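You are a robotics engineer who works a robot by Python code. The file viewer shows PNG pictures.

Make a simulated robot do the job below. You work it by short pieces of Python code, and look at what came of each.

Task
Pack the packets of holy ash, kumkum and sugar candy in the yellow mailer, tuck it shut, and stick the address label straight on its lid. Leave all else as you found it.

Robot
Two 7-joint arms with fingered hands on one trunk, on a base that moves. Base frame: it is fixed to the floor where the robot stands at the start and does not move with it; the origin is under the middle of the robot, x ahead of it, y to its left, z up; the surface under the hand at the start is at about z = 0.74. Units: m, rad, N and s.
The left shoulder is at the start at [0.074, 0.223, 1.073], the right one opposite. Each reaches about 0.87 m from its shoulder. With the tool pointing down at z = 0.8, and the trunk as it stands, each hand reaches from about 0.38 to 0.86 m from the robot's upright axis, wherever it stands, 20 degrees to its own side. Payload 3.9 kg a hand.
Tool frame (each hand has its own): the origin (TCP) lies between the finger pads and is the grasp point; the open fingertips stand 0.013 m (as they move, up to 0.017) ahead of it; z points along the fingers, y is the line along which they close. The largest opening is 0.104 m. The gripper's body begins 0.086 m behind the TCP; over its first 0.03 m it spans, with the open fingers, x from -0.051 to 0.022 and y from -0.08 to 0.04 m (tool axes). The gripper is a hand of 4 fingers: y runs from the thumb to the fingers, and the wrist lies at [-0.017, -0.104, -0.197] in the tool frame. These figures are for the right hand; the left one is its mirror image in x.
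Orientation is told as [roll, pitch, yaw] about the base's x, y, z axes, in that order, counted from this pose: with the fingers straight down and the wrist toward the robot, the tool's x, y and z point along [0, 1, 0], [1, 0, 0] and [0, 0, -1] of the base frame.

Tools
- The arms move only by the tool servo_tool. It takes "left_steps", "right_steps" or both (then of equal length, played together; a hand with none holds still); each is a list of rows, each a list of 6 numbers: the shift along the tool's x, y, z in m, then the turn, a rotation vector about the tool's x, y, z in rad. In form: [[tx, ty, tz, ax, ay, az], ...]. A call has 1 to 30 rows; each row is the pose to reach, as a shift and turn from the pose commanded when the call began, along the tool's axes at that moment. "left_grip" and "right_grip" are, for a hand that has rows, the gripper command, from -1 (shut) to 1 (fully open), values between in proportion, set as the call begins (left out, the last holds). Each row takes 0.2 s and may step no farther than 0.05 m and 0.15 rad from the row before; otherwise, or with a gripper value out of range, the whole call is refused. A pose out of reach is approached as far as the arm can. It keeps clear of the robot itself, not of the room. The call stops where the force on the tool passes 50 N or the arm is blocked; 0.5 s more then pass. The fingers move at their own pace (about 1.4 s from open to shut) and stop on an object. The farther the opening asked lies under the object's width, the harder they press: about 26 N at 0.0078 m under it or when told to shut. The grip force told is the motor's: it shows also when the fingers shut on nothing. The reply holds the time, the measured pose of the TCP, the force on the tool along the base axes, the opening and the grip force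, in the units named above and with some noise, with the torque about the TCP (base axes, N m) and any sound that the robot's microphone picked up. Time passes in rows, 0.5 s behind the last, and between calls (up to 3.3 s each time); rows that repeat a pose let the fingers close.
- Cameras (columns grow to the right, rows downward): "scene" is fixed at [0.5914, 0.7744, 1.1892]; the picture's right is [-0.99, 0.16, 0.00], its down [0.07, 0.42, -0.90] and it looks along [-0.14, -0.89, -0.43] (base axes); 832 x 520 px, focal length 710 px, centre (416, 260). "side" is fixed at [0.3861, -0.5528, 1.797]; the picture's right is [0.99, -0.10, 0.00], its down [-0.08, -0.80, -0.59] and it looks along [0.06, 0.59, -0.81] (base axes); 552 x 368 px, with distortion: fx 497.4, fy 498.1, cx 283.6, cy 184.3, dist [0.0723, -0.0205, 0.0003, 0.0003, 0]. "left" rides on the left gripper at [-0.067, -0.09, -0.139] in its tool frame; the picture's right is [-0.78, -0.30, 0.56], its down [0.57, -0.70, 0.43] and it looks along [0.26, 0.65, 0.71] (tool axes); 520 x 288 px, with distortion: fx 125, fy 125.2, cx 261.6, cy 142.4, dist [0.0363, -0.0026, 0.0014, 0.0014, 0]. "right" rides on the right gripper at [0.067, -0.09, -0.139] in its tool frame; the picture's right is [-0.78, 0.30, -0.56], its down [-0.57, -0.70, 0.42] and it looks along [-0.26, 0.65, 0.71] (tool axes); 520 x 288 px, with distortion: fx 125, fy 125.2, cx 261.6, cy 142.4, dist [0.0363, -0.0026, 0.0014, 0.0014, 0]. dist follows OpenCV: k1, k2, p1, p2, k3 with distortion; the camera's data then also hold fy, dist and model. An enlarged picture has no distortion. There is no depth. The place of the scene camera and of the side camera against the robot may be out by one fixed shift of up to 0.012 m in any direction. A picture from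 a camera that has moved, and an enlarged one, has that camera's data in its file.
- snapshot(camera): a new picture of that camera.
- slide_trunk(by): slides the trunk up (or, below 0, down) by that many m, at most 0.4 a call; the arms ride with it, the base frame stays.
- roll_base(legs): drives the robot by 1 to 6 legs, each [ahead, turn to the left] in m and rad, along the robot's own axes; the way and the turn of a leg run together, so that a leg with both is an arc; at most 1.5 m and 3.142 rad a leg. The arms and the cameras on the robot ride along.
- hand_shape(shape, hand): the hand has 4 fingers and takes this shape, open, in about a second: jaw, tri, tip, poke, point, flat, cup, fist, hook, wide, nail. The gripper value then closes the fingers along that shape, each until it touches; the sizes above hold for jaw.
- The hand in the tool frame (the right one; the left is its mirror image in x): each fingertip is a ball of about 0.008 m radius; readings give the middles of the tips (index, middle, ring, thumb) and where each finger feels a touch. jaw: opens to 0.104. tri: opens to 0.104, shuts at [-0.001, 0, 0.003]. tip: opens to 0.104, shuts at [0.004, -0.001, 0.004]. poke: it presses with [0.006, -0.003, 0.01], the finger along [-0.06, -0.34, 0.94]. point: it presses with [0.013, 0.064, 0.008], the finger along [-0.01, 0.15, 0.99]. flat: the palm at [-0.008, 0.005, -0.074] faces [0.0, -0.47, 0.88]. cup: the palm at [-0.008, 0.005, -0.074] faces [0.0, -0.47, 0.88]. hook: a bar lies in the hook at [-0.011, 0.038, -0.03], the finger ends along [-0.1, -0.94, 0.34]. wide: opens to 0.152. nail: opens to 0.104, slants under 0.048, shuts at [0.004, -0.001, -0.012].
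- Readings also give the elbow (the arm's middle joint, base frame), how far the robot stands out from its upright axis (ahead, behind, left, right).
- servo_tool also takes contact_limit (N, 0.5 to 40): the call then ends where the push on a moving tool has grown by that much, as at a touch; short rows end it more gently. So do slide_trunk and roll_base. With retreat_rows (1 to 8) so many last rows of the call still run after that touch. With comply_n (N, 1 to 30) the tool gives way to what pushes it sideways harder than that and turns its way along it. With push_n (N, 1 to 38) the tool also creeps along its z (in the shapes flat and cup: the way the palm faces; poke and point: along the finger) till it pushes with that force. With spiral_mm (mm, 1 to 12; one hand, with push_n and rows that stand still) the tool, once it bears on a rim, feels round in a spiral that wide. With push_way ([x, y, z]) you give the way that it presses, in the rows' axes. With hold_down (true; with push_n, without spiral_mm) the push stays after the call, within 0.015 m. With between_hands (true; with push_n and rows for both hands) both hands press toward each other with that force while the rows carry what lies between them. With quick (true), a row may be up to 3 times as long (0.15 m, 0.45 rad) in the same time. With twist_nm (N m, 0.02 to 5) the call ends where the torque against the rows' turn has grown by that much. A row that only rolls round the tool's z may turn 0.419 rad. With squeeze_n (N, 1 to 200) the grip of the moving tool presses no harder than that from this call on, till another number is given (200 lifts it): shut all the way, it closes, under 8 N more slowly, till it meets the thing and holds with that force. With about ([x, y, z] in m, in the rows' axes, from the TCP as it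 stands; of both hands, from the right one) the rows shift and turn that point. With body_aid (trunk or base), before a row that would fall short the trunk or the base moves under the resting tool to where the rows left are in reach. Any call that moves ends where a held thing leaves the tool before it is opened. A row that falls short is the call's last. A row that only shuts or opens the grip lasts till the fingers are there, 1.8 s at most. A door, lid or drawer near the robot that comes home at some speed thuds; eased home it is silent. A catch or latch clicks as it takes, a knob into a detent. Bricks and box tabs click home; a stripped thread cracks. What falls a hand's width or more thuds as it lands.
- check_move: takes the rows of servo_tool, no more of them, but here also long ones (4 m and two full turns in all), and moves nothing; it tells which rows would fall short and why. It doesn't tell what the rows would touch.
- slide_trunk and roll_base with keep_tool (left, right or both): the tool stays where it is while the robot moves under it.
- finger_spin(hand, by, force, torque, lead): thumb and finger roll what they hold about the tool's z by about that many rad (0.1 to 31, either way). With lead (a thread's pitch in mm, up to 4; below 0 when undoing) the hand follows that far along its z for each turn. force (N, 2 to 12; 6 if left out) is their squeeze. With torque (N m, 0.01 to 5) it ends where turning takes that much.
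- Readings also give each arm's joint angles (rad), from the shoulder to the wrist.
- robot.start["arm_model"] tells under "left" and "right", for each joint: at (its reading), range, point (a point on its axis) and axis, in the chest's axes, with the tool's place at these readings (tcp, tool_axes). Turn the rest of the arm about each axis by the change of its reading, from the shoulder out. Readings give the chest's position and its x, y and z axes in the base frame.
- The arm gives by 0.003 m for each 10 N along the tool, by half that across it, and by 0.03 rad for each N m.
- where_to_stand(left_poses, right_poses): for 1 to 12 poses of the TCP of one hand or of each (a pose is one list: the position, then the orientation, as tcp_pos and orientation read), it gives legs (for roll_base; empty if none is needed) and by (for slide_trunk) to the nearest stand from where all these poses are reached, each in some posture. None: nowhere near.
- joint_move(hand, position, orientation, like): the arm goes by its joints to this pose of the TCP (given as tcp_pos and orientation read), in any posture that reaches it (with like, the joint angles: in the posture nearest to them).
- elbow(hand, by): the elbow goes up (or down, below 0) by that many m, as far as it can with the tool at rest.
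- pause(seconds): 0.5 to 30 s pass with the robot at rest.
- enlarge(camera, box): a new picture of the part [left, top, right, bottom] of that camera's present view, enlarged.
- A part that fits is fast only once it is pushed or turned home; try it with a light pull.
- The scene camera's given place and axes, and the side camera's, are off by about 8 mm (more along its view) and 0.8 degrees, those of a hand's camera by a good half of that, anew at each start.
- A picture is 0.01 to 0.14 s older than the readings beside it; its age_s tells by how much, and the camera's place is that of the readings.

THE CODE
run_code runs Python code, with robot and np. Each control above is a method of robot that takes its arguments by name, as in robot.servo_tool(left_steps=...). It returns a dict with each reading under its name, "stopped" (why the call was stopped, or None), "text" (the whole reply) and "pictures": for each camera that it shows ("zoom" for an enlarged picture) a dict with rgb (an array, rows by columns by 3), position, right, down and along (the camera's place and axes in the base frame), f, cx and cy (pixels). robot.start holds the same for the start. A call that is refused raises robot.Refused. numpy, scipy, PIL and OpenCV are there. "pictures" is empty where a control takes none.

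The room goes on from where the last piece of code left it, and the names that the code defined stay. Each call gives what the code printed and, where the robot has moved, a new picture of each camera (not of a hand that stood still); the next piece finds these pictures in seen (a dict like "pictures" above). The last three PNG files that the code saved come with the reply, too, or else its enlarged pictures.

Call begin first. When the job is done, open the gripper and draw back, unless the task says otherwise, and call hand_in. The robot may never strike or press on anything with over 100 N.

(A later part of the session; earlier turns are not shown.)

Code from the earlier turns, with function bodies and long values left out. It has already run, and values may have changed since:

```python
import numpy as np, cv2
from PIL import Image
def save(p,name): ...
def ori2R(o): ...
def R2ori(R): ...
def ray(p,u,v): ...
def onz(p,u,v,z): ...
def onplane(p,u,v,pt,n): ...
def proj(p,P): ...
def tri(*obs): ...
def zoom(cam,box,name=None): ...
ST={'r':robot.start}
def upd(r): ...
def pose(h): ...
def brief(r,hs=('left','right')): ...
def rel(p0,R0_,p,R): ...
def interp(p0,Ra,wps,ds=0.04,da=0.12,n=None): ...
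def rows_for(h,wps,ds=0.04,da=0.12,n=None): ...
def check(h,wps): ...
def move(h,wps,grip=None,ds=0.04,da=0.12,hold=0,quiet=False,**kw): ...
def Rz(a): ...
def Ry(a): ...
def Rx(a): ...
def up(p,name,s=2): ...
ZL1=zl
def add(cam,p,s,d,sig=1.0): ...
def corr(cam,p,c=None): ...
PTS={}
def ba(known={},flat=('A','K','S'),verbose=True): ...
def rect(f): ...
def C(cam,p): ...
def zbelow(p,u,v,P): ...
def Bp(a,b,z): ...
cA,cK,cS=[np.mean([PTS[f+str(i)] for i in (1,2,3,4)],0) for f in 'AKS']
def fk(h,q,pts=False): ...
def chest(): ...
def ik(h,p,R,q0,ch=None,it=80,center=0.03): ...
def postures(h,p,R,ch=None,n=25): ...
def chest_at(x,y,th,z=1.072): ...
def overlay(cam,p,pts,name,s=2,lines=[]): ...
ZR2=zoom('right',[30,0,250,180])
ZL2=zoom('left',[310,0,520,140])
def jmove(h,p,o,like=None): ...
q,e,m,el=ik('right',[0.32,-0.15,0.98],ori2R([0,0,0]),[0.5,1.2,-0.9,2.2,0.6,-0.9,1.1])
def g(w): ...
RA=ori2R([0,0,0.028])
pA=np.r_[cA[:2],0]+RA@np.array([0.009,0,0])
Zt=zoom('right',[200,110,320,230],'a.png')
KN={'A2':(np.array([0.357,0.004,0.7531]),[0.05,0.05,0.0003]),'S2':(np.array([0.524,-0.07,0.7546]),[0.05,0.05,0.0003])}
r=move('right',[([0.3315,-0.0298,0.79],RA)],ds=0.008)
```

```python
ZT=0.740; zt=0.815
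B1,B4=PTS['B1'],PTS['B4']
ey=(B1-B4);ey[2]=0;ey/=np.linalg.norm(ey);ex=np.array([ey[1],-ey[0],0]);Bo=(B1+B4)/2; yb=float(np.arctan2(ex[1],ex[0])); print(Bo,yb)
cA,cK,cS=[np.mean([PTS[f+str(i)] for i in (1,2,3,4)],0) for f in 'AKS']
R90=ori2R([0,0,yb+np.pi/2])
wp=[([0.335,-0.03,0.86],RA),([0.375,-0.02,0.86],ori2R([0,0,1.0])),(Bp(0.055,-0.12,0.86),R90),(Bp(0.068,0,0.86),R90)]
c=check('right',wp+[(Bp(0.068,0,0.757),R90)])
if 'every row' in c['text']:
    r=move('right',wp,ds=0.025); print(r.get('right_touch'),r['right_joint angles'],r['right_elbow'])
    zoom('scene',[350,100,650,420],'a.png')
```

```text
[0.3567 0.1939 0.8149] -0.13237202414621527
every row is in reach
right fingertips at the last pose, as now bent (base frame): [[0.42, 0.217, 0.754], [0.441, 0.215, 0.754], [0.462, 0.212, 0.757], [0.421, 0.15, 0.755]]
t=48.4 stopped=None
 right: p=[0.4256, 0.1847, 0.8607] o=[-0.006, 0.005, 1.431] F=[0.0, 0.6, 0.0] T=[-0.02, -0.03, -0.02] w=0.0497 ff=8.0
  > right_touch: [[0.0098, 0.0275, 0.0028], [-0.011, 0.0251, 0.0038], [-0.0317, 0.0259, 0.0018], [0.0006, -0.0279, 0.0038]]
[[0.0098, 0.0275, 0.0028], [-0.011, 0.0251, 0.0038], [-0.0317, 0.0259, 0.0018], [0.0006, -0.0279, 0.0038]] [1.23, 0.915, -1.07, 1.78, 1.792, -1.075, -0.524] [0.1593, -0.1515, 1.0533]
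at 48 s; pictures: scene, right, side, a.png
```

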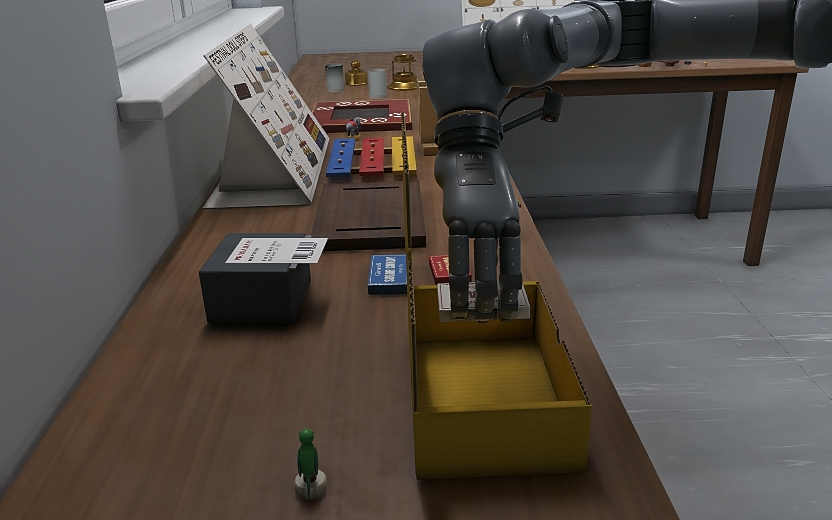

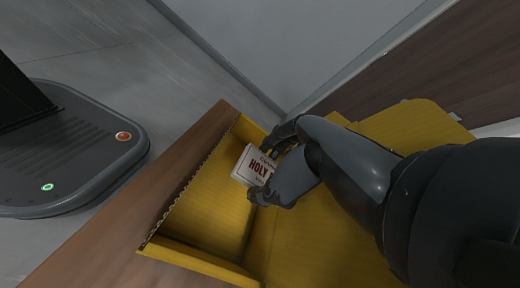

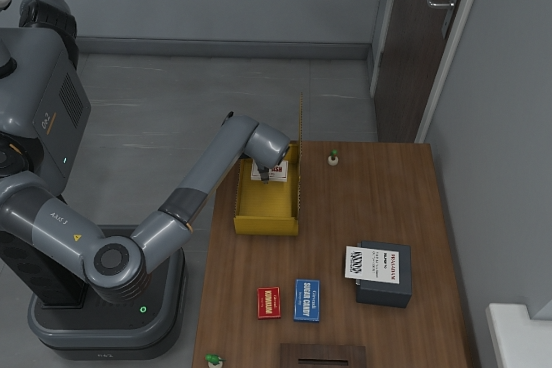

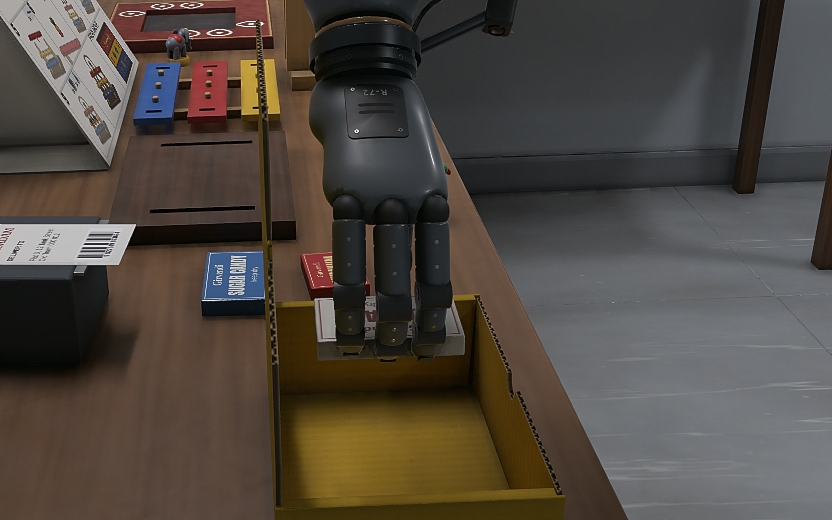

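```python
def place(zexp,w,bx=0.072):
    move('right',[(Bp(bx,0,zexp+0.012),R90)],ds=0.02)
    r=move('right',[(Bp(bx,0,zexp-0.006),R90)],ds=0.002,contact_limit=2.0)
    p,R=pose('right')
    move('right',[(p+[0,0,0.0005],R90)],grip=g(w+0.014),hold=4)
    return move('right',[(Bp(bx-0.002,0,0.86),R90)],ds=0.02)
r=place(0.758,0.055)
zoom('scene',[350,200,650,480],'a.png')
```

```text
t=49.8 stopped=None
 right: p=[0.4285, 0.1844, 0.7713] o=[0.0, -0.004, 1.441] F=[0.2, 0.1, -1.0] T=[0.0, 0.03, 0.0] w=0.0497 ff=7.9
  > right_touch: [[0.0103, 0.0269, 0.0037], [-0.0111, 0.0257, 0.0035], [-0.0327, 0.0261, 0.0023], [0.0002, -0.0285, 0.0034]]
t=52.1 stopped=stopped in row 9 (right hand): the force on the tool changed by as much as was asked; the commanded pose now lies on the row's line, as far along as the tool got
 right: p=[0.4283, 0.1848, 0.7583] o=[-0.003, -0.004, 1.44] F=[-0.4, 0.6, 1.1] T=[-0.01, -0.05, 0.01] w=0.0497 ff=8.1
  > right_touch: [[0.0102, 0.0267, 0.0035], [-0.0118, 0.0256, 0.0038], [-0.032, 0.0262, 0.0021], [0.0002, -0.0285, 0.0025]]
t=53.4 stopped=None
 right: p=[0.4282, 0.1845, 0.7583] o=[0.005, 0.005, 1.44] F=[-1.0, 0.3, 0.1] T=[0.02, -0.02, 0.04] w=0.0699 ff=0.1
t=55.0 stopped=None
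 right: p=[0.4249, 0.1837, 0.8587] o=[0.003, -0.003, 1.441] F=[-0.4, -0.5, -0.3] T=[0.01, 0.03, -0.01] w=0.0702 ff=0.1
at 55 s; pictures: scene, right, side, a.png
```

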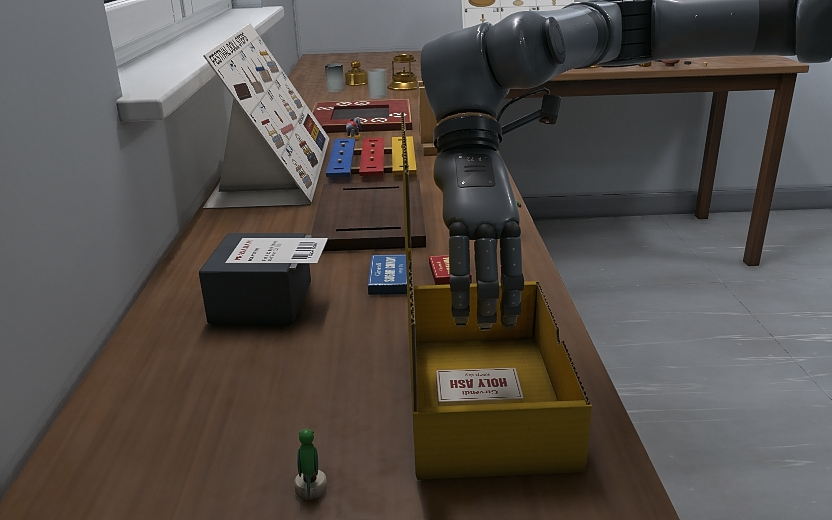

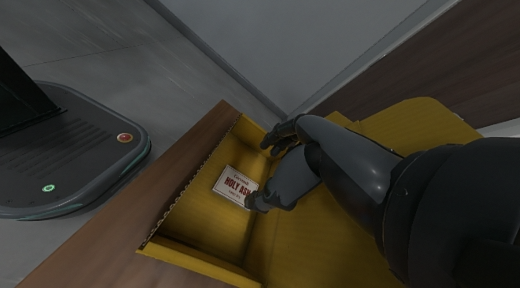

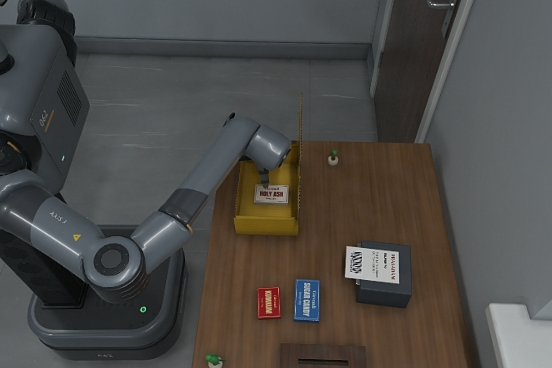

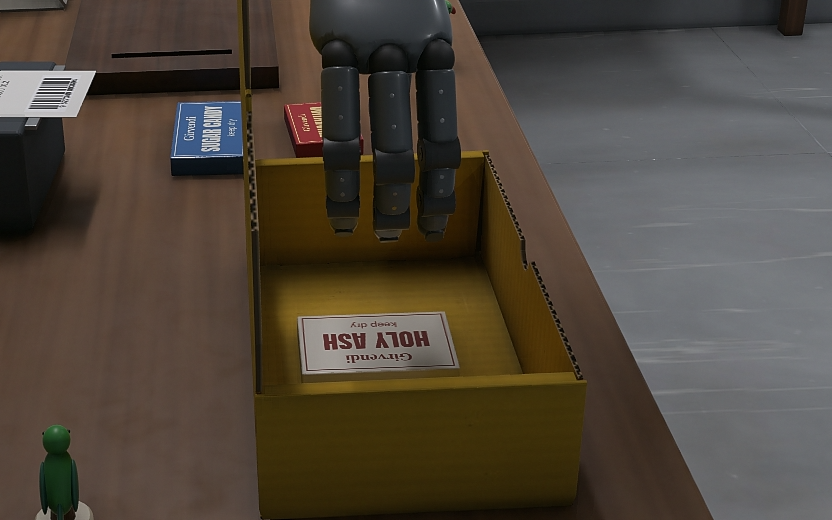

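```python
def pick(c,yaw,w,z=0.7545):
    R=ori2R([0,0,yaw]); p=np.r_[c[:2],0]+R@np.array([0.009,0,0])
    move('right',[(Bp(0.055,-0.12,0.86),R90),([0.375,-0.04,0.86],ori2R([0,0,0.9])),([*p[:2],0.85],R),([*p[:2],0.79],R)],grip=g(w+0.013),ds=0.03)
    move('right',[([*p[:2],0.768],R)],ds=0.01,hold=1)
    r=move('right',[([*p[:2],z],R)],ds=0.003,contact_limit=3)
    if r['stopped'] and r['right_tcp_pos'][2]>0.757: return r
    move('right',[([*p[:2],z],R)],grip=-1,squeeze_n=8,hold=7)
    return move('right',[([*p[:2],0.79],R)],ds=0.008)
r=pick(cK,-0.052,0.05)
zoom('right',[200,110,320,230],'a.png')
```

```text
t=59.2 stopped=None
 right: p=[0.4057, -0.0991, 0.7905] o=[-0.003, -0.002, -0.057] F=[0.3, -0.8, 0.5] T=[-0.03, 0.0, -0.01] w=0.064 ff=0.1
t=60.2 stopped=None
 right: p=[0.4057, -0.1004, 0.7676] o=[-0.003, -0.002, -0.055] F=[0.3, -0.9, 0.8] T=[-0.01, 0.03, -0.01] w=0.064 ff=0.1
t=61.6 stopped=None
 right: p=[0.4069, -0.1003, 0.7559] o=[0.004, -0.003, -0.047] F=[0.0, 0.6, 0.6] T=[0.0, -0.06, 0.01] w=0.0639 ff=0.1
  > right_touch: [-, [-0.012, 0.0528, 0.001], -, -]
t=63.3 stopped=None
 right: p=[0.4084, -0.1003, 0.7535] o=[-0.005, 0.003, -0.056] F=[0.1, 1.0, 0.0] T=[-0.02, -0.04, -0.03] w=0.0444 ff=8.5
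  > right_touch: [[0.0106, 0.023, 0.0047], [-0.0113, 0.0232, 0.0037], [-0.0318, 0.0226, -0.0001], [0.0002, -0.0264, 0.0028]]
t=64.7 stopped=None
 right: p=[0.406, -0.1007, 0.7908] o=[0.007, 0.003, -0.048] F=[0.1, 0.7, -0.8] T=[0.02, -0.02, -0.02] w=0.0443 ff=7.6
  > right_touch: [[0.01, 0.0229, 0.0044], [-0.0114, 0.0231, 0.004], [-0.032, 0.023, 0.001], [0.0006, -0.0269, 0.0027]]
at 65 s; pictures: scene, right, side, a.png
```

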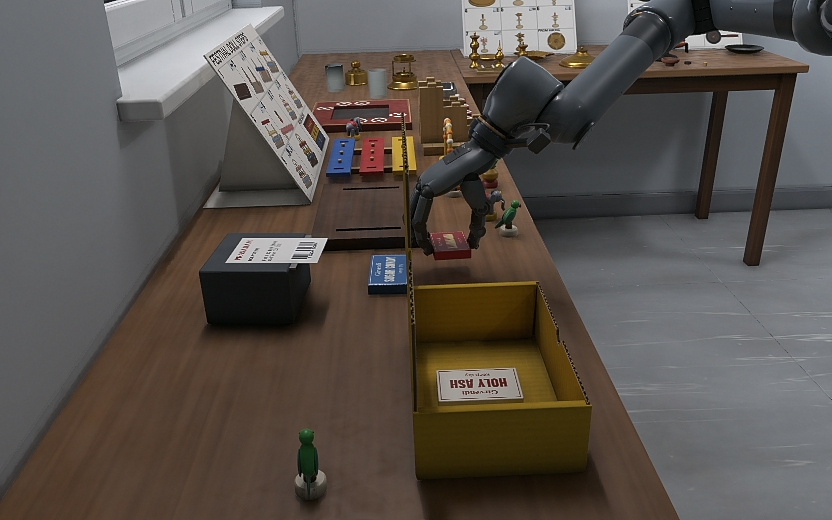

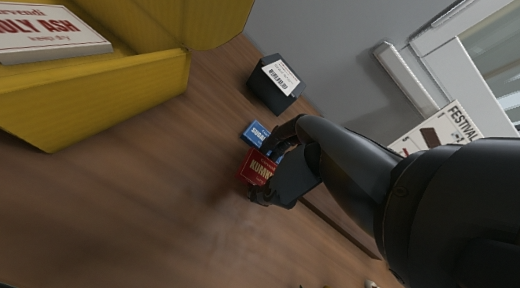

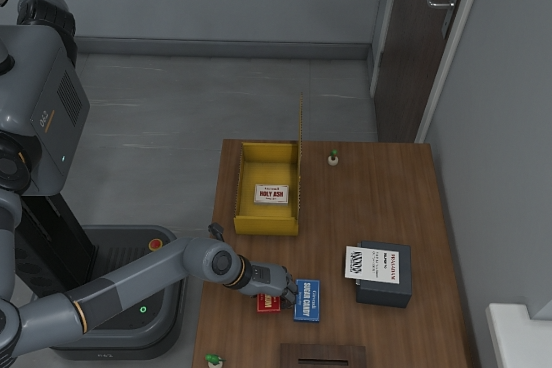

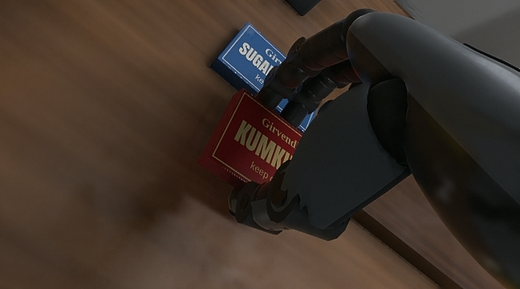

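```python
def carry():
    p,R=pose('right')
    return move('right',[([p[0],p[1],0.86],R),([0.375,-0.05,0.86],ori2R([0,0,0.9])),(Bp(0.055,-0.12,0.86),R90),(Bp(0.070,0,0.86),R90)],ds=0.025)
r=carry()
if r['right_grip_width']>0.04: r=place(0.770,0.05)
zoom('scene',[350,200,650,480],'a.png')
Zs2=zoom('side',[270,255,350,335],'b.png')
overlay('side',Zs2,PTS.values(),'b.png')
```

```text
t=69.4 stopped=None
 right: p=[0.4263, 0.1847, 0.8599] o=[0.0, 0.007, 1.432] F=[-0.4, -0.1, -1.7] T=[-0.02, -0.01, 0.0] w=0.0438 ff=8.2
  > right_touch: [[0.0099, 0.0226, 0.0044], [-0.0103, 0.0238, 0.0032], [-0.0317, 0.022, -0.0005], [-0.0001, -0.0271, 0.0025]]
t=70.7 stopped=None
 right: p=[0.4289, 0.1847, 0.782] o=[-0.007, -0.008, 1.442] F=[-0.9, 0.4, 0.0] T=[0.02, 0.01, 0.0] w=0.0438 ff=7.6
  > right_touch: [[0.0095, 0.0232, 0.0041], [-0.0108, 0.023, 0.0038], [-0.0319, 0.0223, -0.0002], [-0.0003, -0.0274, 0.0032]]
t=72.9 stopped=stopped in row 9 (right hand): the force on the tool changed by as much as was asked; the commanded pose now lies on the row's line, as far along as the tool got
 right: p=[0.4289, 0.1842, 0.7701] o=[0.001, 0.001, 1.44] F=[0.0, 0.2, 1.0] T=[-0.06, -0.03, -0.01] w=0.044 ff=7.5
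  > right_touch: [[0.0094, 0.023, 0.0036], [-0.0102, 0.0228, 0.0038], [-0.0322, 0.0222, -0.0002], [0.0002, -0.0278, 0.0034]]
t=74.1 stopped=None
 right: p=[0.4286, 0.1852, 0.7695] o=[0.001, -0.001, 1.442] F=[0.4, -0.8, -1.1] T=[0.0, 0.01, 0.0] w=0.0644 ff=0.2
t=75.5 stopped=None
 right: p=[0.4267, 0.1849, 0.8601] o=[-0.001, -0.001, 1.44] F=[0.4, -0.3, -0.1] T=[0.02, 0.01, 0.0] w=0.0652 ff=0.0
at 76 s; pictures: scene, right, side, a.png, b.png
```

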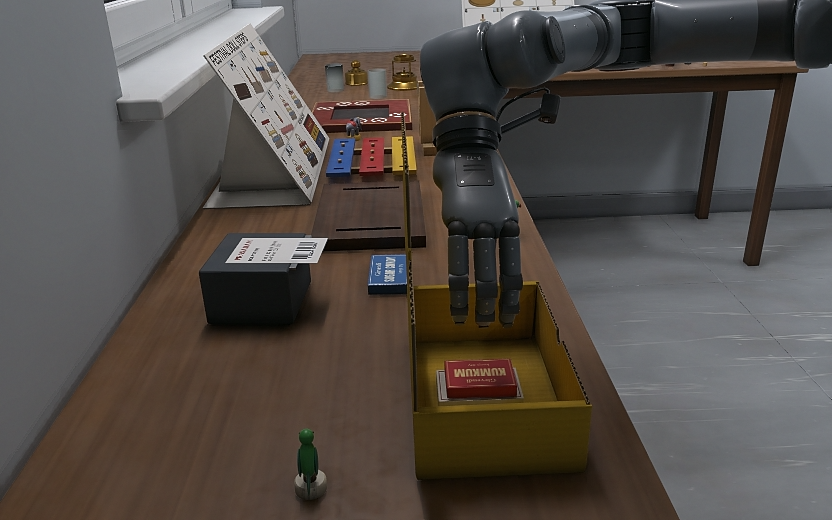

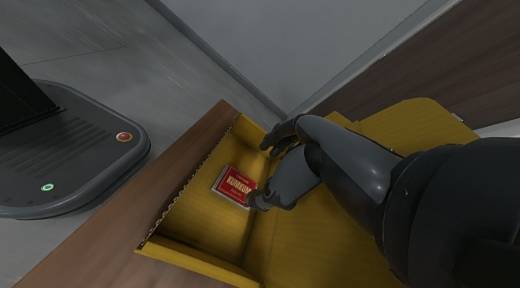

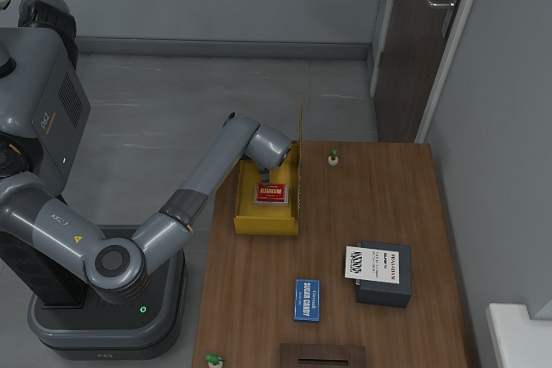

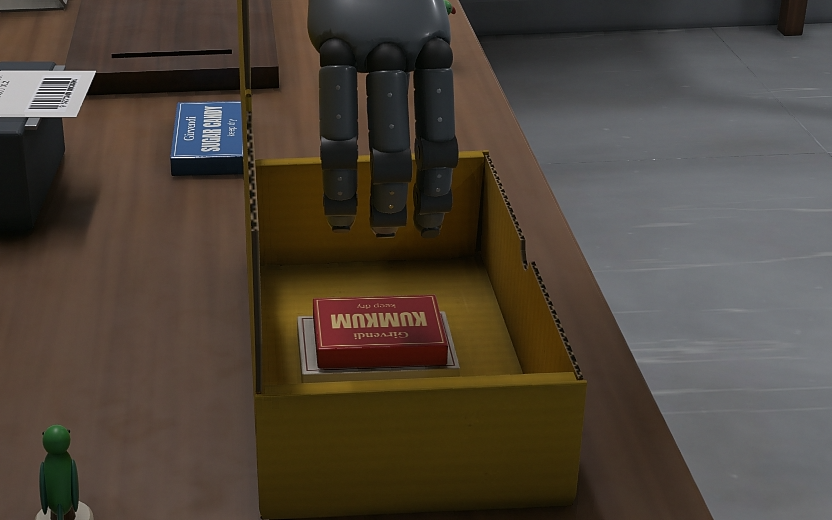

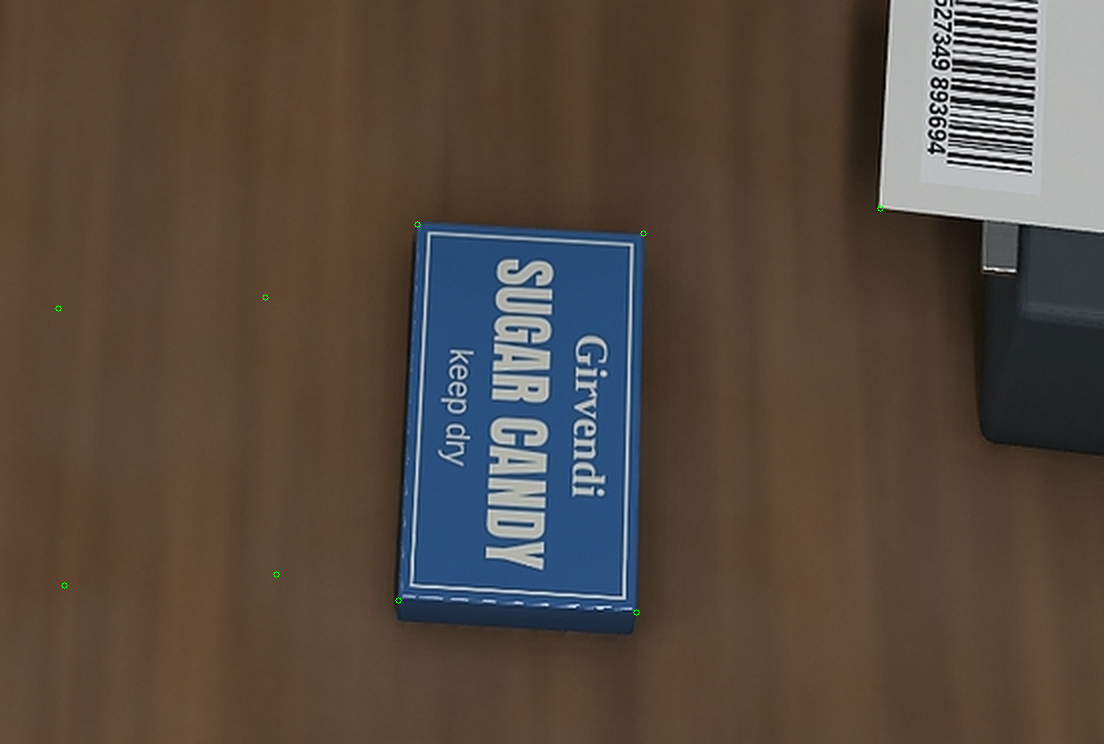

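```python
r=pick(cS,-0.157,0.055,z=0.755)
if 0.044<r['right_grip_width']<0.056:
    r=carry()
    if r['right_grip_width']>0.04: r=place(0.784,0.055)
zoom('scene',[350,200,650,480],'a.png')
```

```text
t=80.3 stopped=None
 right: p=[0.4916, -0.1043, 0.7888] o=[0.0, 0.006, -0.159] F=[-0.8, 0.1, 0.5] T=[0.02, 0.04, -0.02] w=0.0689 ff=0.0
t=81.3 stopped=None
 right: p=[0.4921, -0.1028, 0.769] o=[-0.001, -0.004, -0.157] F=[0.7, -0.3, -0.3] T=[0.0, 0.01, -0.01] w=0.0689 ff=0.0
t=82.8 stopped=None
 right: p=[0.4915, -0.1031, 0.7549] o=[-0.001, -0.004, -0.157] F=[0.5, -0.1, 0.3] T=[-0.02, 0.01, 0.0] w=0.0689 ff=0.0
t=84.6 stopped=None
 right: p=[0.4933, -0.103, 0.7551] o=[-0.002, 0.006, -0.157] F=[0.6, -0.2, 0.1] T=[-0.04, 0.03, -0.01] w=0.0496 ff=7.8
  > right_touch: [[0.009, 0.0242, 0.0039], [-0.0108, 0.024, 0.0041], [-0.0321, 0.0235, -0.0003], [-0.0003, -0.0298, 0.0029]]
t=86.0 stopped=None
 right: p=[0.4922, -0.1059, 0.7905] o=[0.003, -0.007, -0.157] F=[-0.2, 0.0, -0.8] T=[0.0, 0.0, -0.01] w=0.0496 ff=8.8
  > right_touch: [[0.0097, 0.0251, 0.0048], [-0.0108, 0.0239, 0.0034], [-0.0327, 0.0231, 0.0007], [0.0003, -0.0307, 0.003]]
t=91.0 stopped=None
 right: p=[0.426, 0.1845, 0.8589] o=[0.004, -0.001, 1.433] F=[-0.7, -0.2, 0.2] T=[0.0, -0.01, 0.02] w=0.0489 ff=7.5
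  > right_touch: [[0.01, 0.0241, 0.0041], [-0.0106, 0.0234, 0.004], [-0.0324, 0.0237, 0.001], [-0.0001, -0.0294, 0.0034]]
t=92.3 stopped=None
 right: p=[0.4297, 0.1857, 0.7968] o=[0.005, 0.0, 1.441] F=[-0.1, 0.0, -0.6] T=[0.01, -0.01, 0.04] w=0.0489 ff=7.8
  > right_touch: [[0.0102, 0.0244, 0.0036], [-0.0113, 0.0247, 0.0043], [-0.0317, 0.0237, 0.0004], [-0.0005, -0.0301, 0.0029]]
t=94.7 stopped=stopped in row 9 (right hand): the force on the tool changed by as much as was asked; the commanded pose now lies on the row's line, as far along as the tool got
 right: p=[0.4282, 0.1846, 0.7831] o=[-0.004, 0.0, 1.441] F=[0.0, 0.1, 1.0] T=[-0.02, 0.03, 0.0] w=0.0489 ff=7.9
  > right_touch: [[0.0101, 0.0252, 0.0042], [-0.0106, 0.0253, 0.0037], [-0.0315, 0.0241, 0.0016], [-0.0006, -0.0301, 0.0026]]
t=95.8 stopped=None
 right: p=[0.4281, 0.1848, 0.7834] o=[0.0, 0.002, 1.435] F=[0.4, -0.1, 0.6] T=[0.02, 0.0, 0.0] w=0.0693 ff=0.0
t=97.1 stopped=None
 right: p=[0.4281, 0.1839, 0.8605] o=[0.0, 0.002, 1.435] F=[-0.3, 0.3, 0.1] T=[0.02, -0.01, 0.02] w=0.0693 ff=0.0
at 97 s; pictures: scene, right, side, a.png
```

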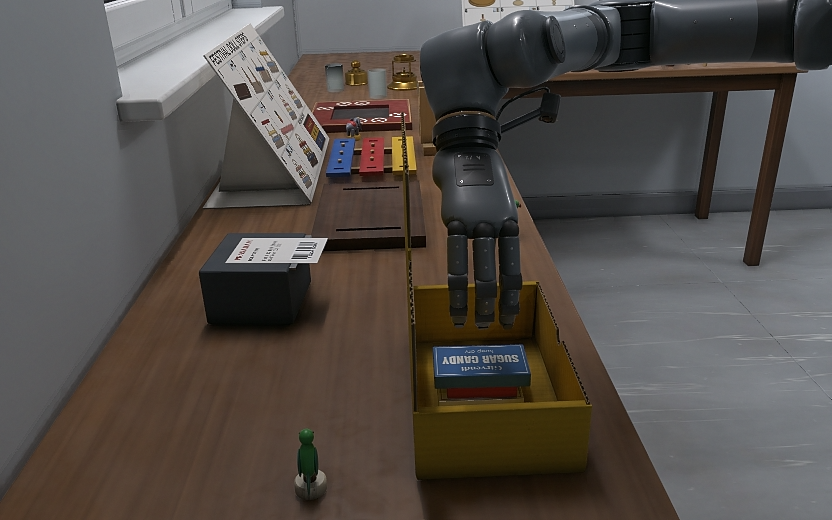

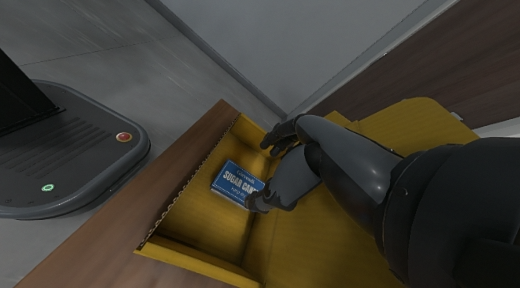

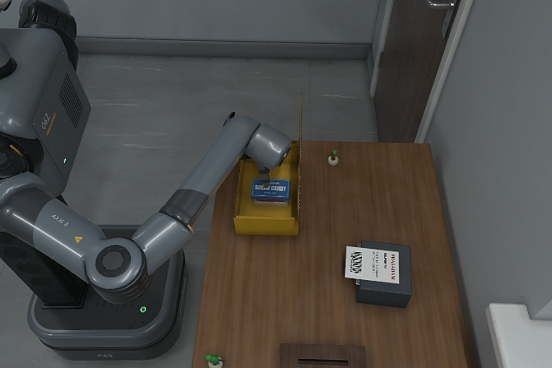

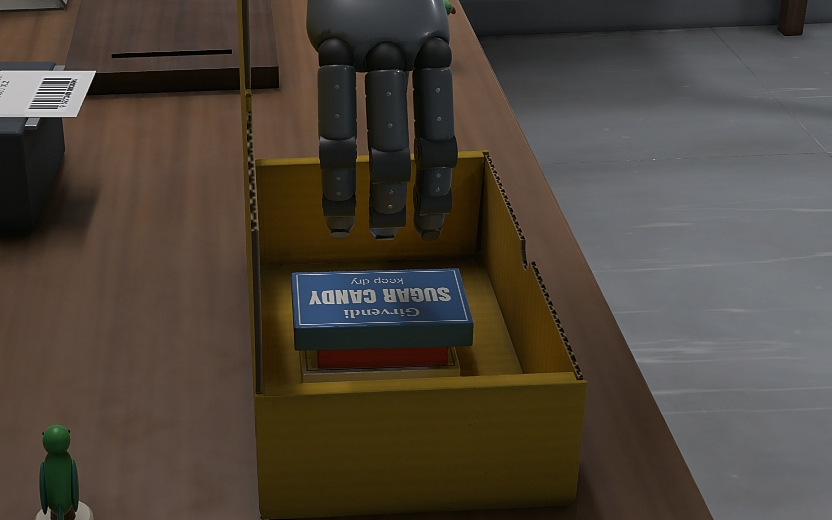

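```python
r=move('right',[(Bp(0.045,-0.12,0.87),R90),([0.33,-0.05,0.92],ori2R([0,0,0.9]))],ds=0.03)
def rectify(cam,p,O,U,V,ur,vr,ppm=2500,grid=0.02):
    q=C(cam,p); us=np.arange(ur[0],ur[1],np.sign(ur[1]-ur[0])/ppm); vs=np.arange(vr[0],vr[1],np.sign(vr[1]-vr[0])/ppm)
    uu,vv=np.meshgrid(us,vs); P=np.array(O)+uu.reshape(-1,1)*np.array(U)+vv.reshape(-1,1)*np.array(V)
    m=(proj(q,P)-0.5).reshape(len(vs),len(us),2).astype(np.float32)
    im=cv2.remap(p['rgb'],m[...,0],m[...,1],cv2.INTER_CUBIC)
    im=np.clip(im*1.6,0,255).astype(np.uint8)
    if grid:
        for u in np.arange(np.ceil(min(ur)/grid),np.floor(max(ur)/grid)+1)*grid:
            x=int(round(abs(u-ur[0])*ppm)); im[::4,min(x,im.shape[1]-1)]=(0,255,255); cv2.putText(im,f'{u*1000:.0f}',(x+2,12),0,0.38,(255,255,255),1)
        for v in np.arange(np.ceil(min(vr)/grid),np.floor(max(vr)/grid)+1)*grid:
            y=int(round(abs(v-vr[0])*ppm)); im[min(y,im.shape[0]-1),::4]=(0,255,255); cv2.putText(im,f'{v*1000:.0f}',(2,y-2),0,0.38,(255,255,255),1)
    return im
ez=np.array([0,0,1.])
Image.fromarray(rectify('right',ZR2,Bp(0.147,0,zt),ey,ez,(0.19,-0.19),(0.23,-0.02))).save('a.png')
Image.fromarray(rectify('left',ZL1,Bp(0.147,0,zt),ey,ez,(0.19,-0.19),(0.23,-0.02))).save('b.png')
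Zs_b2=zoom('side',[215,130,325,245])
Image.fromarray(rectify('side',Zs_b2,Bp(0,0,zt),ex,ey,(-0.03,0.18),(0.135,-0.135),ppm=3500,grid=0.01)).save('c.png')
```

```text
t=99.5 stopped=None
 right: p=[0.3287, -0.0524, 0.9195] o=[0.006, -0.006, 0.906] F=[0.1, 0.2, -0.5] T=[-0.04, 0.0, -0.04] w=0.0696 ff=0.0
at 99 s; pictures: scene, right, side, a.png, b.png, c.png
```

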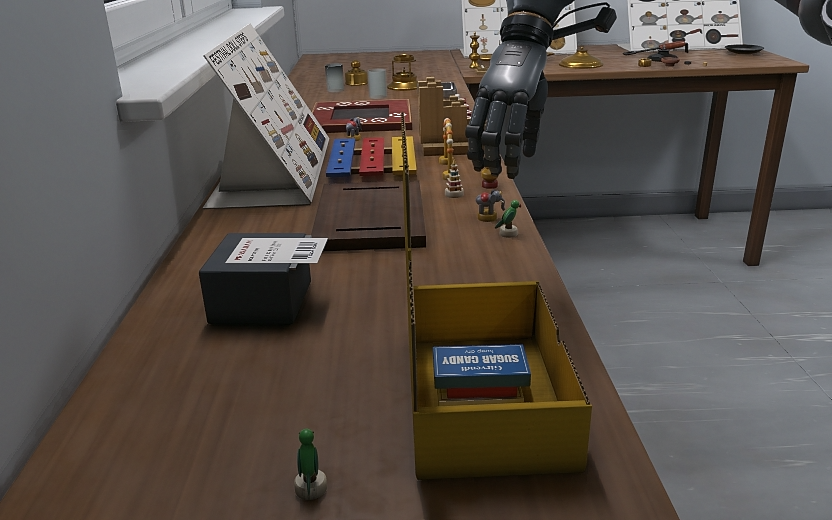

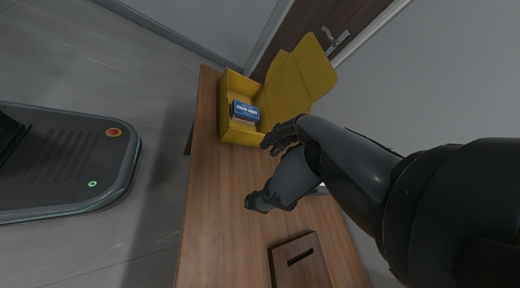

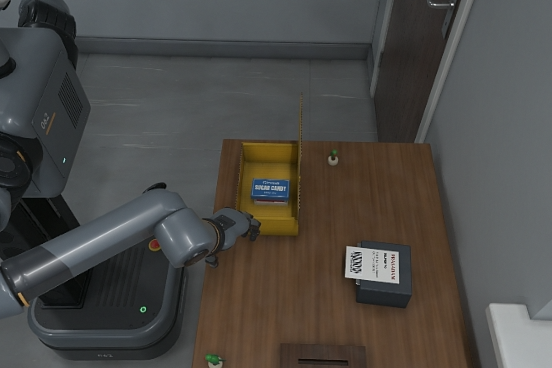

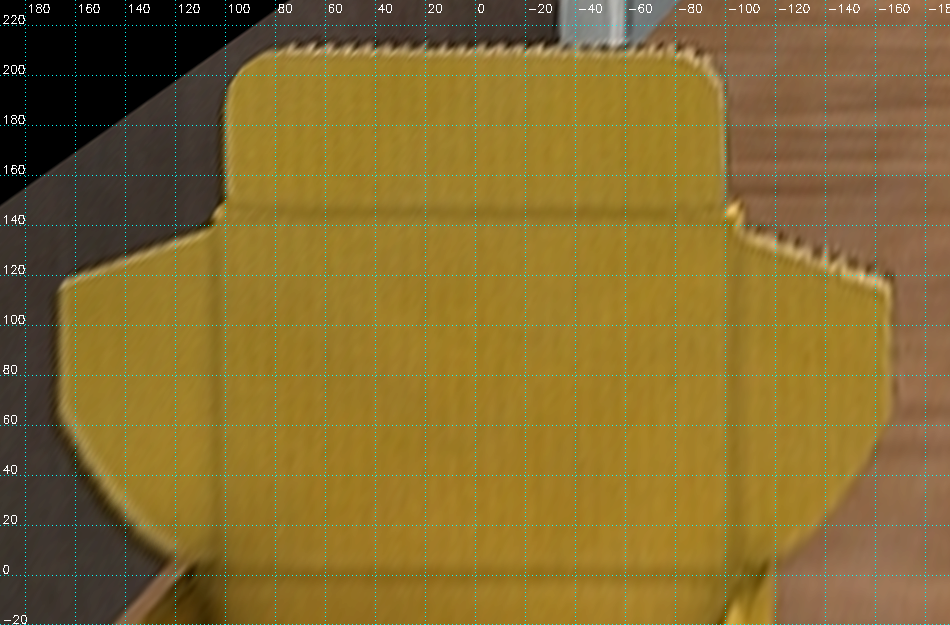

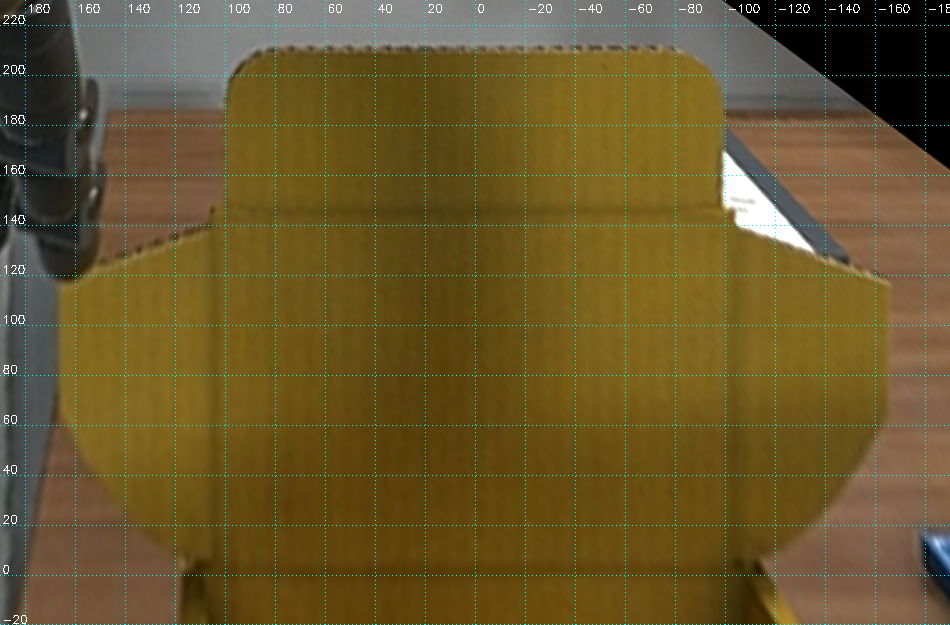

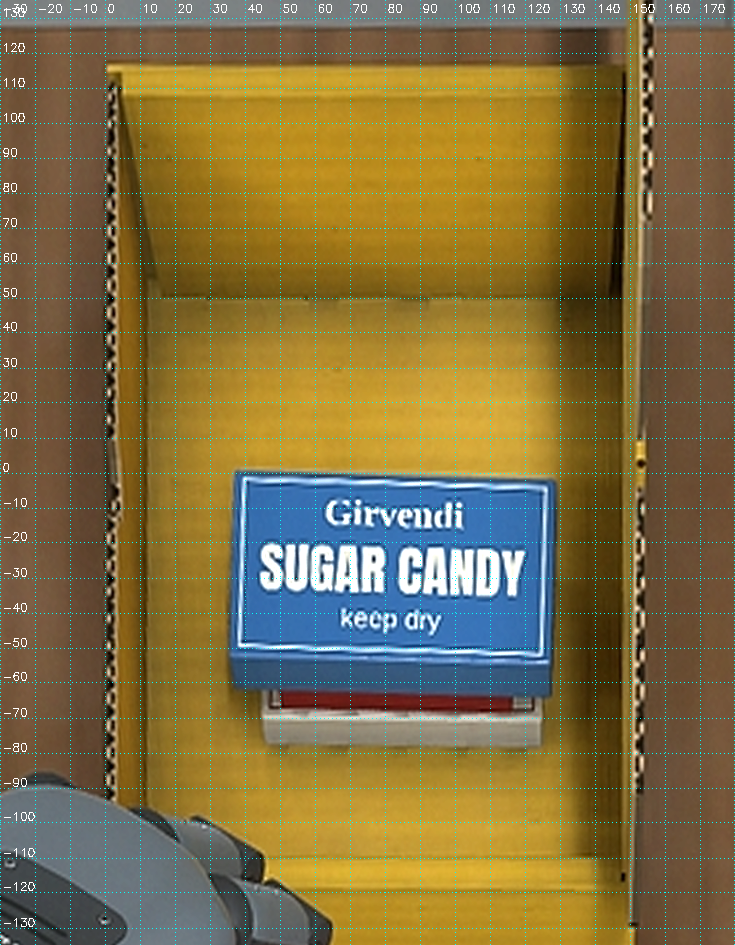

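```python
RR=np.c_[ez,ex,ey]; RL=np.c_[-ez,ex,-ey]
RH={'right':RR,'left':RL}; SG={'right':-1,'left':1}
TIP={'right':np.array([-0.011,0.0597,0.0039]),'left':np.array([0.011,0.0595,0.0039])}
def tcp_for(h,bx,L,z,R=None,tip=None):
    R=RH[h] if R is None else R; tip=TIP[h] if tip is None else tip
    return Bp(bx,SG[h]*L,z)-R@tip
for h in ('right','left'):
    print(h,ST['r'][h+'_joint angles'],R2ori(RH[h]))
    for nm,a in [('out',(0.175,0.21,0.90)),('in',(0.11,0.08,0.90))]:
        for q,m,el in postures(h,tcp_for(h,*a),RH[h]): print(' ',nm,q.round(2),round(m,2),el.round(2))
check('right',[([0.36,-0.10,0.95],ori2R([0.5,0,0.4])),(tcp_for('right',0.13,0.26,0.93),RR),(tcp_for('right',0.175,0.21,0.90),RR),(tcp_for('right',0.11,0.08,0.90),RR)])
check('left',[(tcp_for('left',0.10,0.32,0.98),RL),(tcp_for('left',0.175,0.21,0.90),RL),(tcp_for('left',0.11,0.08,0.90),RL)])
```

```text
right [0.895, 1.826, -0.791, 2.199, 2.126, -0.887, -0.463] [ 1.5708  0.     -0.1324]
  out [ 0.87  1.49 -1.45  1.76  0.85  0.74  2.07] 0.75 [ 0.01 -0.25  1.07]
  out [ 0.19  0.38  0.32  1.78  1.66 -1.15  0.54] 0.74 [-0.01 -0.09  0.81]
  out [ 1.32  1.44 -1.82  1.47 -2.33 -0.88 -0.76] 0.53 [ 0.05 -0.24  1.11]
  out [ 0.25  0.32  0.34  1.39 -1.41  1.22 -2.98] 0.02 [ 0.01 -0.08  0.81]
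  in [ 1.14  1.45 -1.59  1.86 -2.09 -0.59 -1.17] 0.66 [ 0.04 -0.24  1.09]
  in [-0.03  0.4  -0.03  2.17  1.45 -0.79  0.75] 0.35 [-0.07 -0.08  0.8 ]
  in [ 0.79  1.47 -1.3   2.21  1.44  0.45  1.39] 0.3 [ 0.01 -0.25  1.06]
  in [ 0.01  0.28  0.03  1.79 -1.47  0.89 -2.86] 0.15 [-0.06 -0.05  0.79]
left [-0.798, 1.312, 1.52, 2.491, 1.787, -1.552, 0.55] [-1.5708  0.     -0.1324]
  out [ 0.93  1.43 -1.49  1.73  0.83  0.72  2.09] 0.78 [0.14 0.72 1.06]
  out [ 0.23  0.37  0.27  1.75  1.65 -1.14  0.54] 0.76 [0.08 0.57 0.81]
  out [ 1.36  1.38 -1.85  1.44 -2.31 -0.88 -0.76] 0.55 [0.17 0.69 1.11]
  out [ 0.29  0.31  0.29  1.36 -1.41  1.2  -2.98] 0.02 [0.09 0.55 0.81]
  in [ 1.2   1.39 -1.63  1.83 -2.08 -0.58 -1.17] 0.69 [0.16 0.7  1.09]
  in [ 0.01  0.4  -0.09  2.14  1.44 -0.78  0.76] 0.37 [0.02 0.58 0.8 ]
  in [ 0.83  1.41 -1.31  2.18  1.43  0.42  1.39] 0.33 [0.13 0.72 1.05]
  in [ 0.04  0.28 -0.02  1.76 -1.47  0.88 -2.86] 0.15 [0.02 0.55 0.79]
every row is in reach
right fingertips at the last pose, as now bent (base frame): [[0.438, 0.105, 0.922], [0.438, 0.104, 0.9], [0.438, 0.101, 0.878], [0.353, 0.115, 0.909]]
every row is in reach
left fingertips at the last pose, as now bent (base frame): [[0.475, 0.259, 0.921], [0.476, 0.258, 0.898], [0.477, 0.262, 0.874], [0.358, 0.277, 0.909]]
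at 99 s; pictures: scene, side
```

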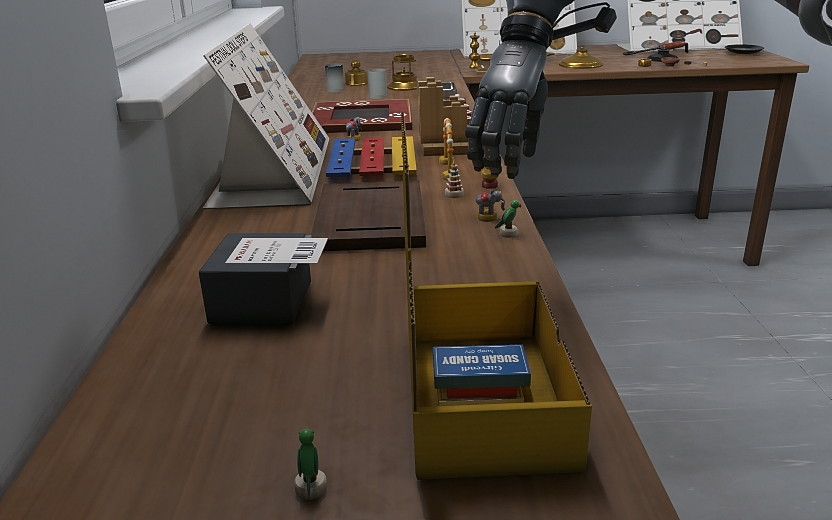

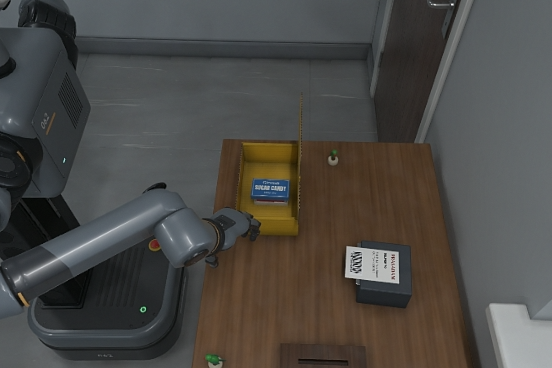

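```python
sc=C('scene',seen['scene'])
for n,b,t in [('parrot-',(508,230),(515,200)),('elephant',(487,217),(487,192)),('temple',(453,193),(453,163)),('pot',(489,184),(489,156)),('parrot+',(310,490),(307,430))]:
    P=onz(sc,*b,0.742); print(n,P,zbelow(sc,*t,P), (P-Bo)@ex,(P-Bo)@ey)
r=move('right',[([0.36,-0.08,0.96],ori2R([0.5,0,0.4])),(tcp_for('right',0.14,0.22,0.95),RR)],grip=1,ds=0.03); print(r['right_joint angles'],r['right_elbow'])
r=move('left',[(tcp_for('left',0.10,0.30,1.0),RL),(tcp_for('left',0.14,0.22,0.95),RL)],grip=1,ds=0.03); print(r['left_joint angles'],r['left_elbow'])
```

```text
parrot- [ 0.2833 -0.2391  0.742 ] [ 0.2745 -0.2364  0.7934] -0.015611886147915295 -0.4389242554554692
elephant [ 0.3018 -0.3004  0.742 ] [ 0.3026 -0.3007  0.7863] 0.010759869488671222 -0.49722906631485553
temple [ 0.3322 -0.4277  0.742 ] [ 0.3322 -0.4277  0.799 ] 0.05771430805146714 -0.6193562872812299
pot [ 0.2557 -0.4605  0.742 ] [ 0.2568 -0.4608  0.7966] -0.013777668800665058 -0.6619485095746808
parrot+ [0.6156 0.2843 0.742 ] [0.6125 0.2842 0.8071] 0.2446587282954437 0.12382014215333555
t=103.2 stopped=None
 right: p=[0.4074, -0.036, 0.9601] o=[1.569, 0.001, -0.131] F=[0.0, 0.5, 0.4] T=[0.0, -0.01, 0.03] w=0.1015 ff=0.1
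[0.112, 1.361, -0.129, 1.831, 2.88, -0.593, 0.068] [-0.0644, -0.2534, 1.0018]
t=107.3 stopped=None
 left: p=[0.4662, 0.4047, 0.9586] o=[-1.571, -0.001, -0.137] F=[0.2, -0.6, 0.2] T=[-0.01, 0.0, -0.03] w=0.1037 ff=0.0
[0.112, 1.019, 0.017, 1.888, 2.293, -0.696, 0.449] [0.051, 0.7102, 0.9138]
at 107 s; pictures: scene, right, left, side
```

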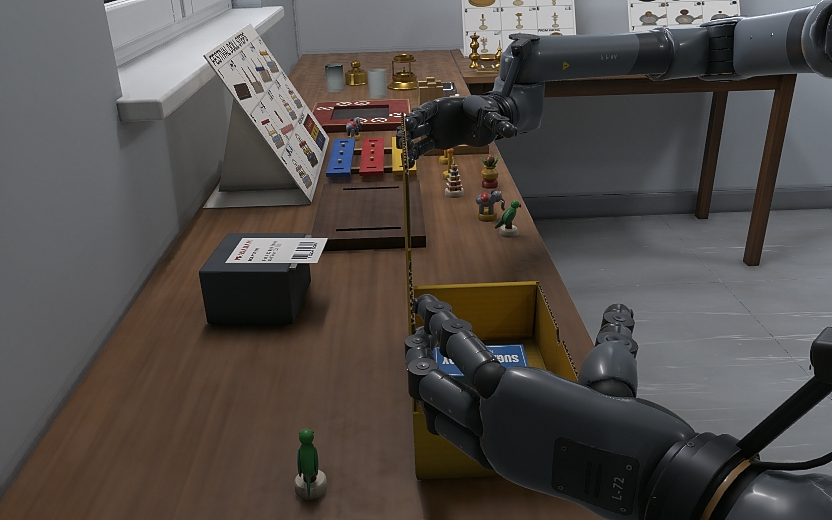

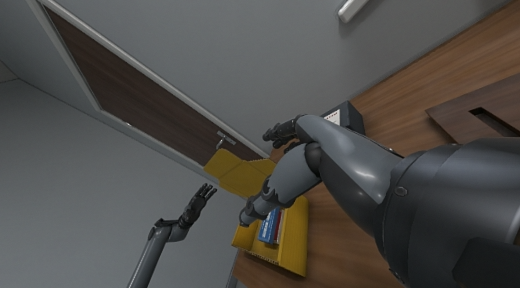

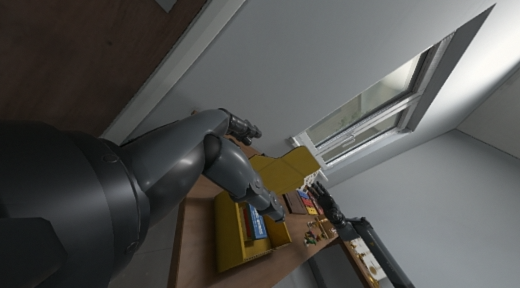

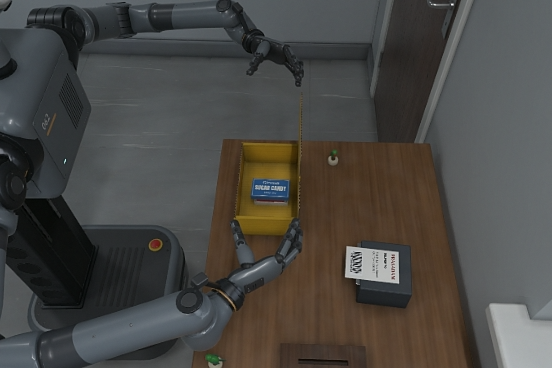

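```python
r=upd(robot.elbow(hand='right',by=-0.09)); print(r['right_joint angles'],r['right_elbow'])
def move2(wl,wr,ds=0.02,da=0.1,hold=0,quiet=False,gl=None,gr=None,**kw):
    P={h:pose(h) for h in('left','right')}; W={'left':wl,'right':wr}; pl={'left':[],'right':[]}; cur=dict(P)
    for i in range(len(wl)):
        k=max(len(interp(*cur[h],[W[h][i]],ds,da)) for h in W)
        for h in W:
            pl[h]+=interp(*cur[h],[W[h][i]],n=k); cur[h]=pl[h][-1]
    for h in W: pl[h]+=[pl[h][-1]]*hold
    while pl['left']:
        a={}
        for h in W:
            ch,pl[h]=pl[h][:30],pl[h][30:]
            a[h+'_steps']=[[float(x) for x in rel(*P[h],p,R)] for p,R in ch]; P[h]=ch[-1]
        if gl is not None: a['left_grip']=gl
        if gr is not None: a['right_grip']=gr
        r=upd(robot.servo_tool(**a,**kw))
        if r['stopped']: break
    if not quiet: brief(r)
    return r
def sym(pts,**kw):
    return move2([(tcp_for('left',*p),RL) for p in pts],[(tcp_for('right',*p),RR) for p in pts],**kw)
def tipsB(h):
    p,R=pose(h); T=p+np.array(ST['r'][h+'_fingertips'])@R.T
    return np.c_[(T-Bo)@ex,(T-Bo)@ey,T[:,2]]
r=sym([(0.175,0.21,0.90),(0.175,0.148,0.90)],gl=1,gr=1,hold=1)
print(tipsB('left'),tipsB('right'),r['left_joint angles'],r['right_joint angles'])
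r=upd(robot.pause(seconds=2)); brief(r)
up(zoom('side',[210,50,350,290]),'a.png')
```

```text
[0.028, 0.984, 0.122, 1.922, 2.232, -0.724, 0.492] [-0.0694, -0.2111, 0.9102]
t=110.7 stopped=None
 left: p=[0.4897, 0.3275, 0.9097] o=[-1.571, 0.003, -0.134] F=[-0.5, -0.3, -0.5] T=[0.03, 0.03, 0.0] w=0.1037 ff=0.0
 right: p=[0.4512, 0.0275, 0.9117] o=[1.569, -0.005, -0.14] F=[0.0, -0.1, -0.7] T=[-0.01, -0.01, 0.01] w=0.1015 ff=0.0
[[0.1736 0.147  0.9215]
 [0.1736 0.146  0.8984]
 [0.1741 0.1499 0.8737]
 [0.0539 0.1495 0.9092]] [[ 0.1748 -0.1503  0.9245]
 [ 0.1749 -0.1489  0.9013]
 [ 0.174  -0.1524  0.877 ]
 [ 0.0555 -0.1513  0.9113]] [0.271, 0.899, -0.237, 1.819, 2.175, -0.559, 0.414] [0.175, 0.859, -0.117, 1.857, 2.086, -0.599, 0.464]
t=112.7 stopped=None
 left: p=[0.4899, 0.3277, 0.9097] o=[-1.571, 0.003, -0.134] F=[-0.3, -0.2, -0.3] T=[0.02, 0.01, -0.02] w=0.1037 ff=0.0
 right: p=[0.4514, 0.0275, 0.9118] o=[1.569, -0.005, -0.14] F=[-0.6, -0.1, -0.2] T=[0.0, 0.02, 0.02] w=0.1015 ff=0.1
at 113 s; pictures: scene, right, left, side, a.png
```

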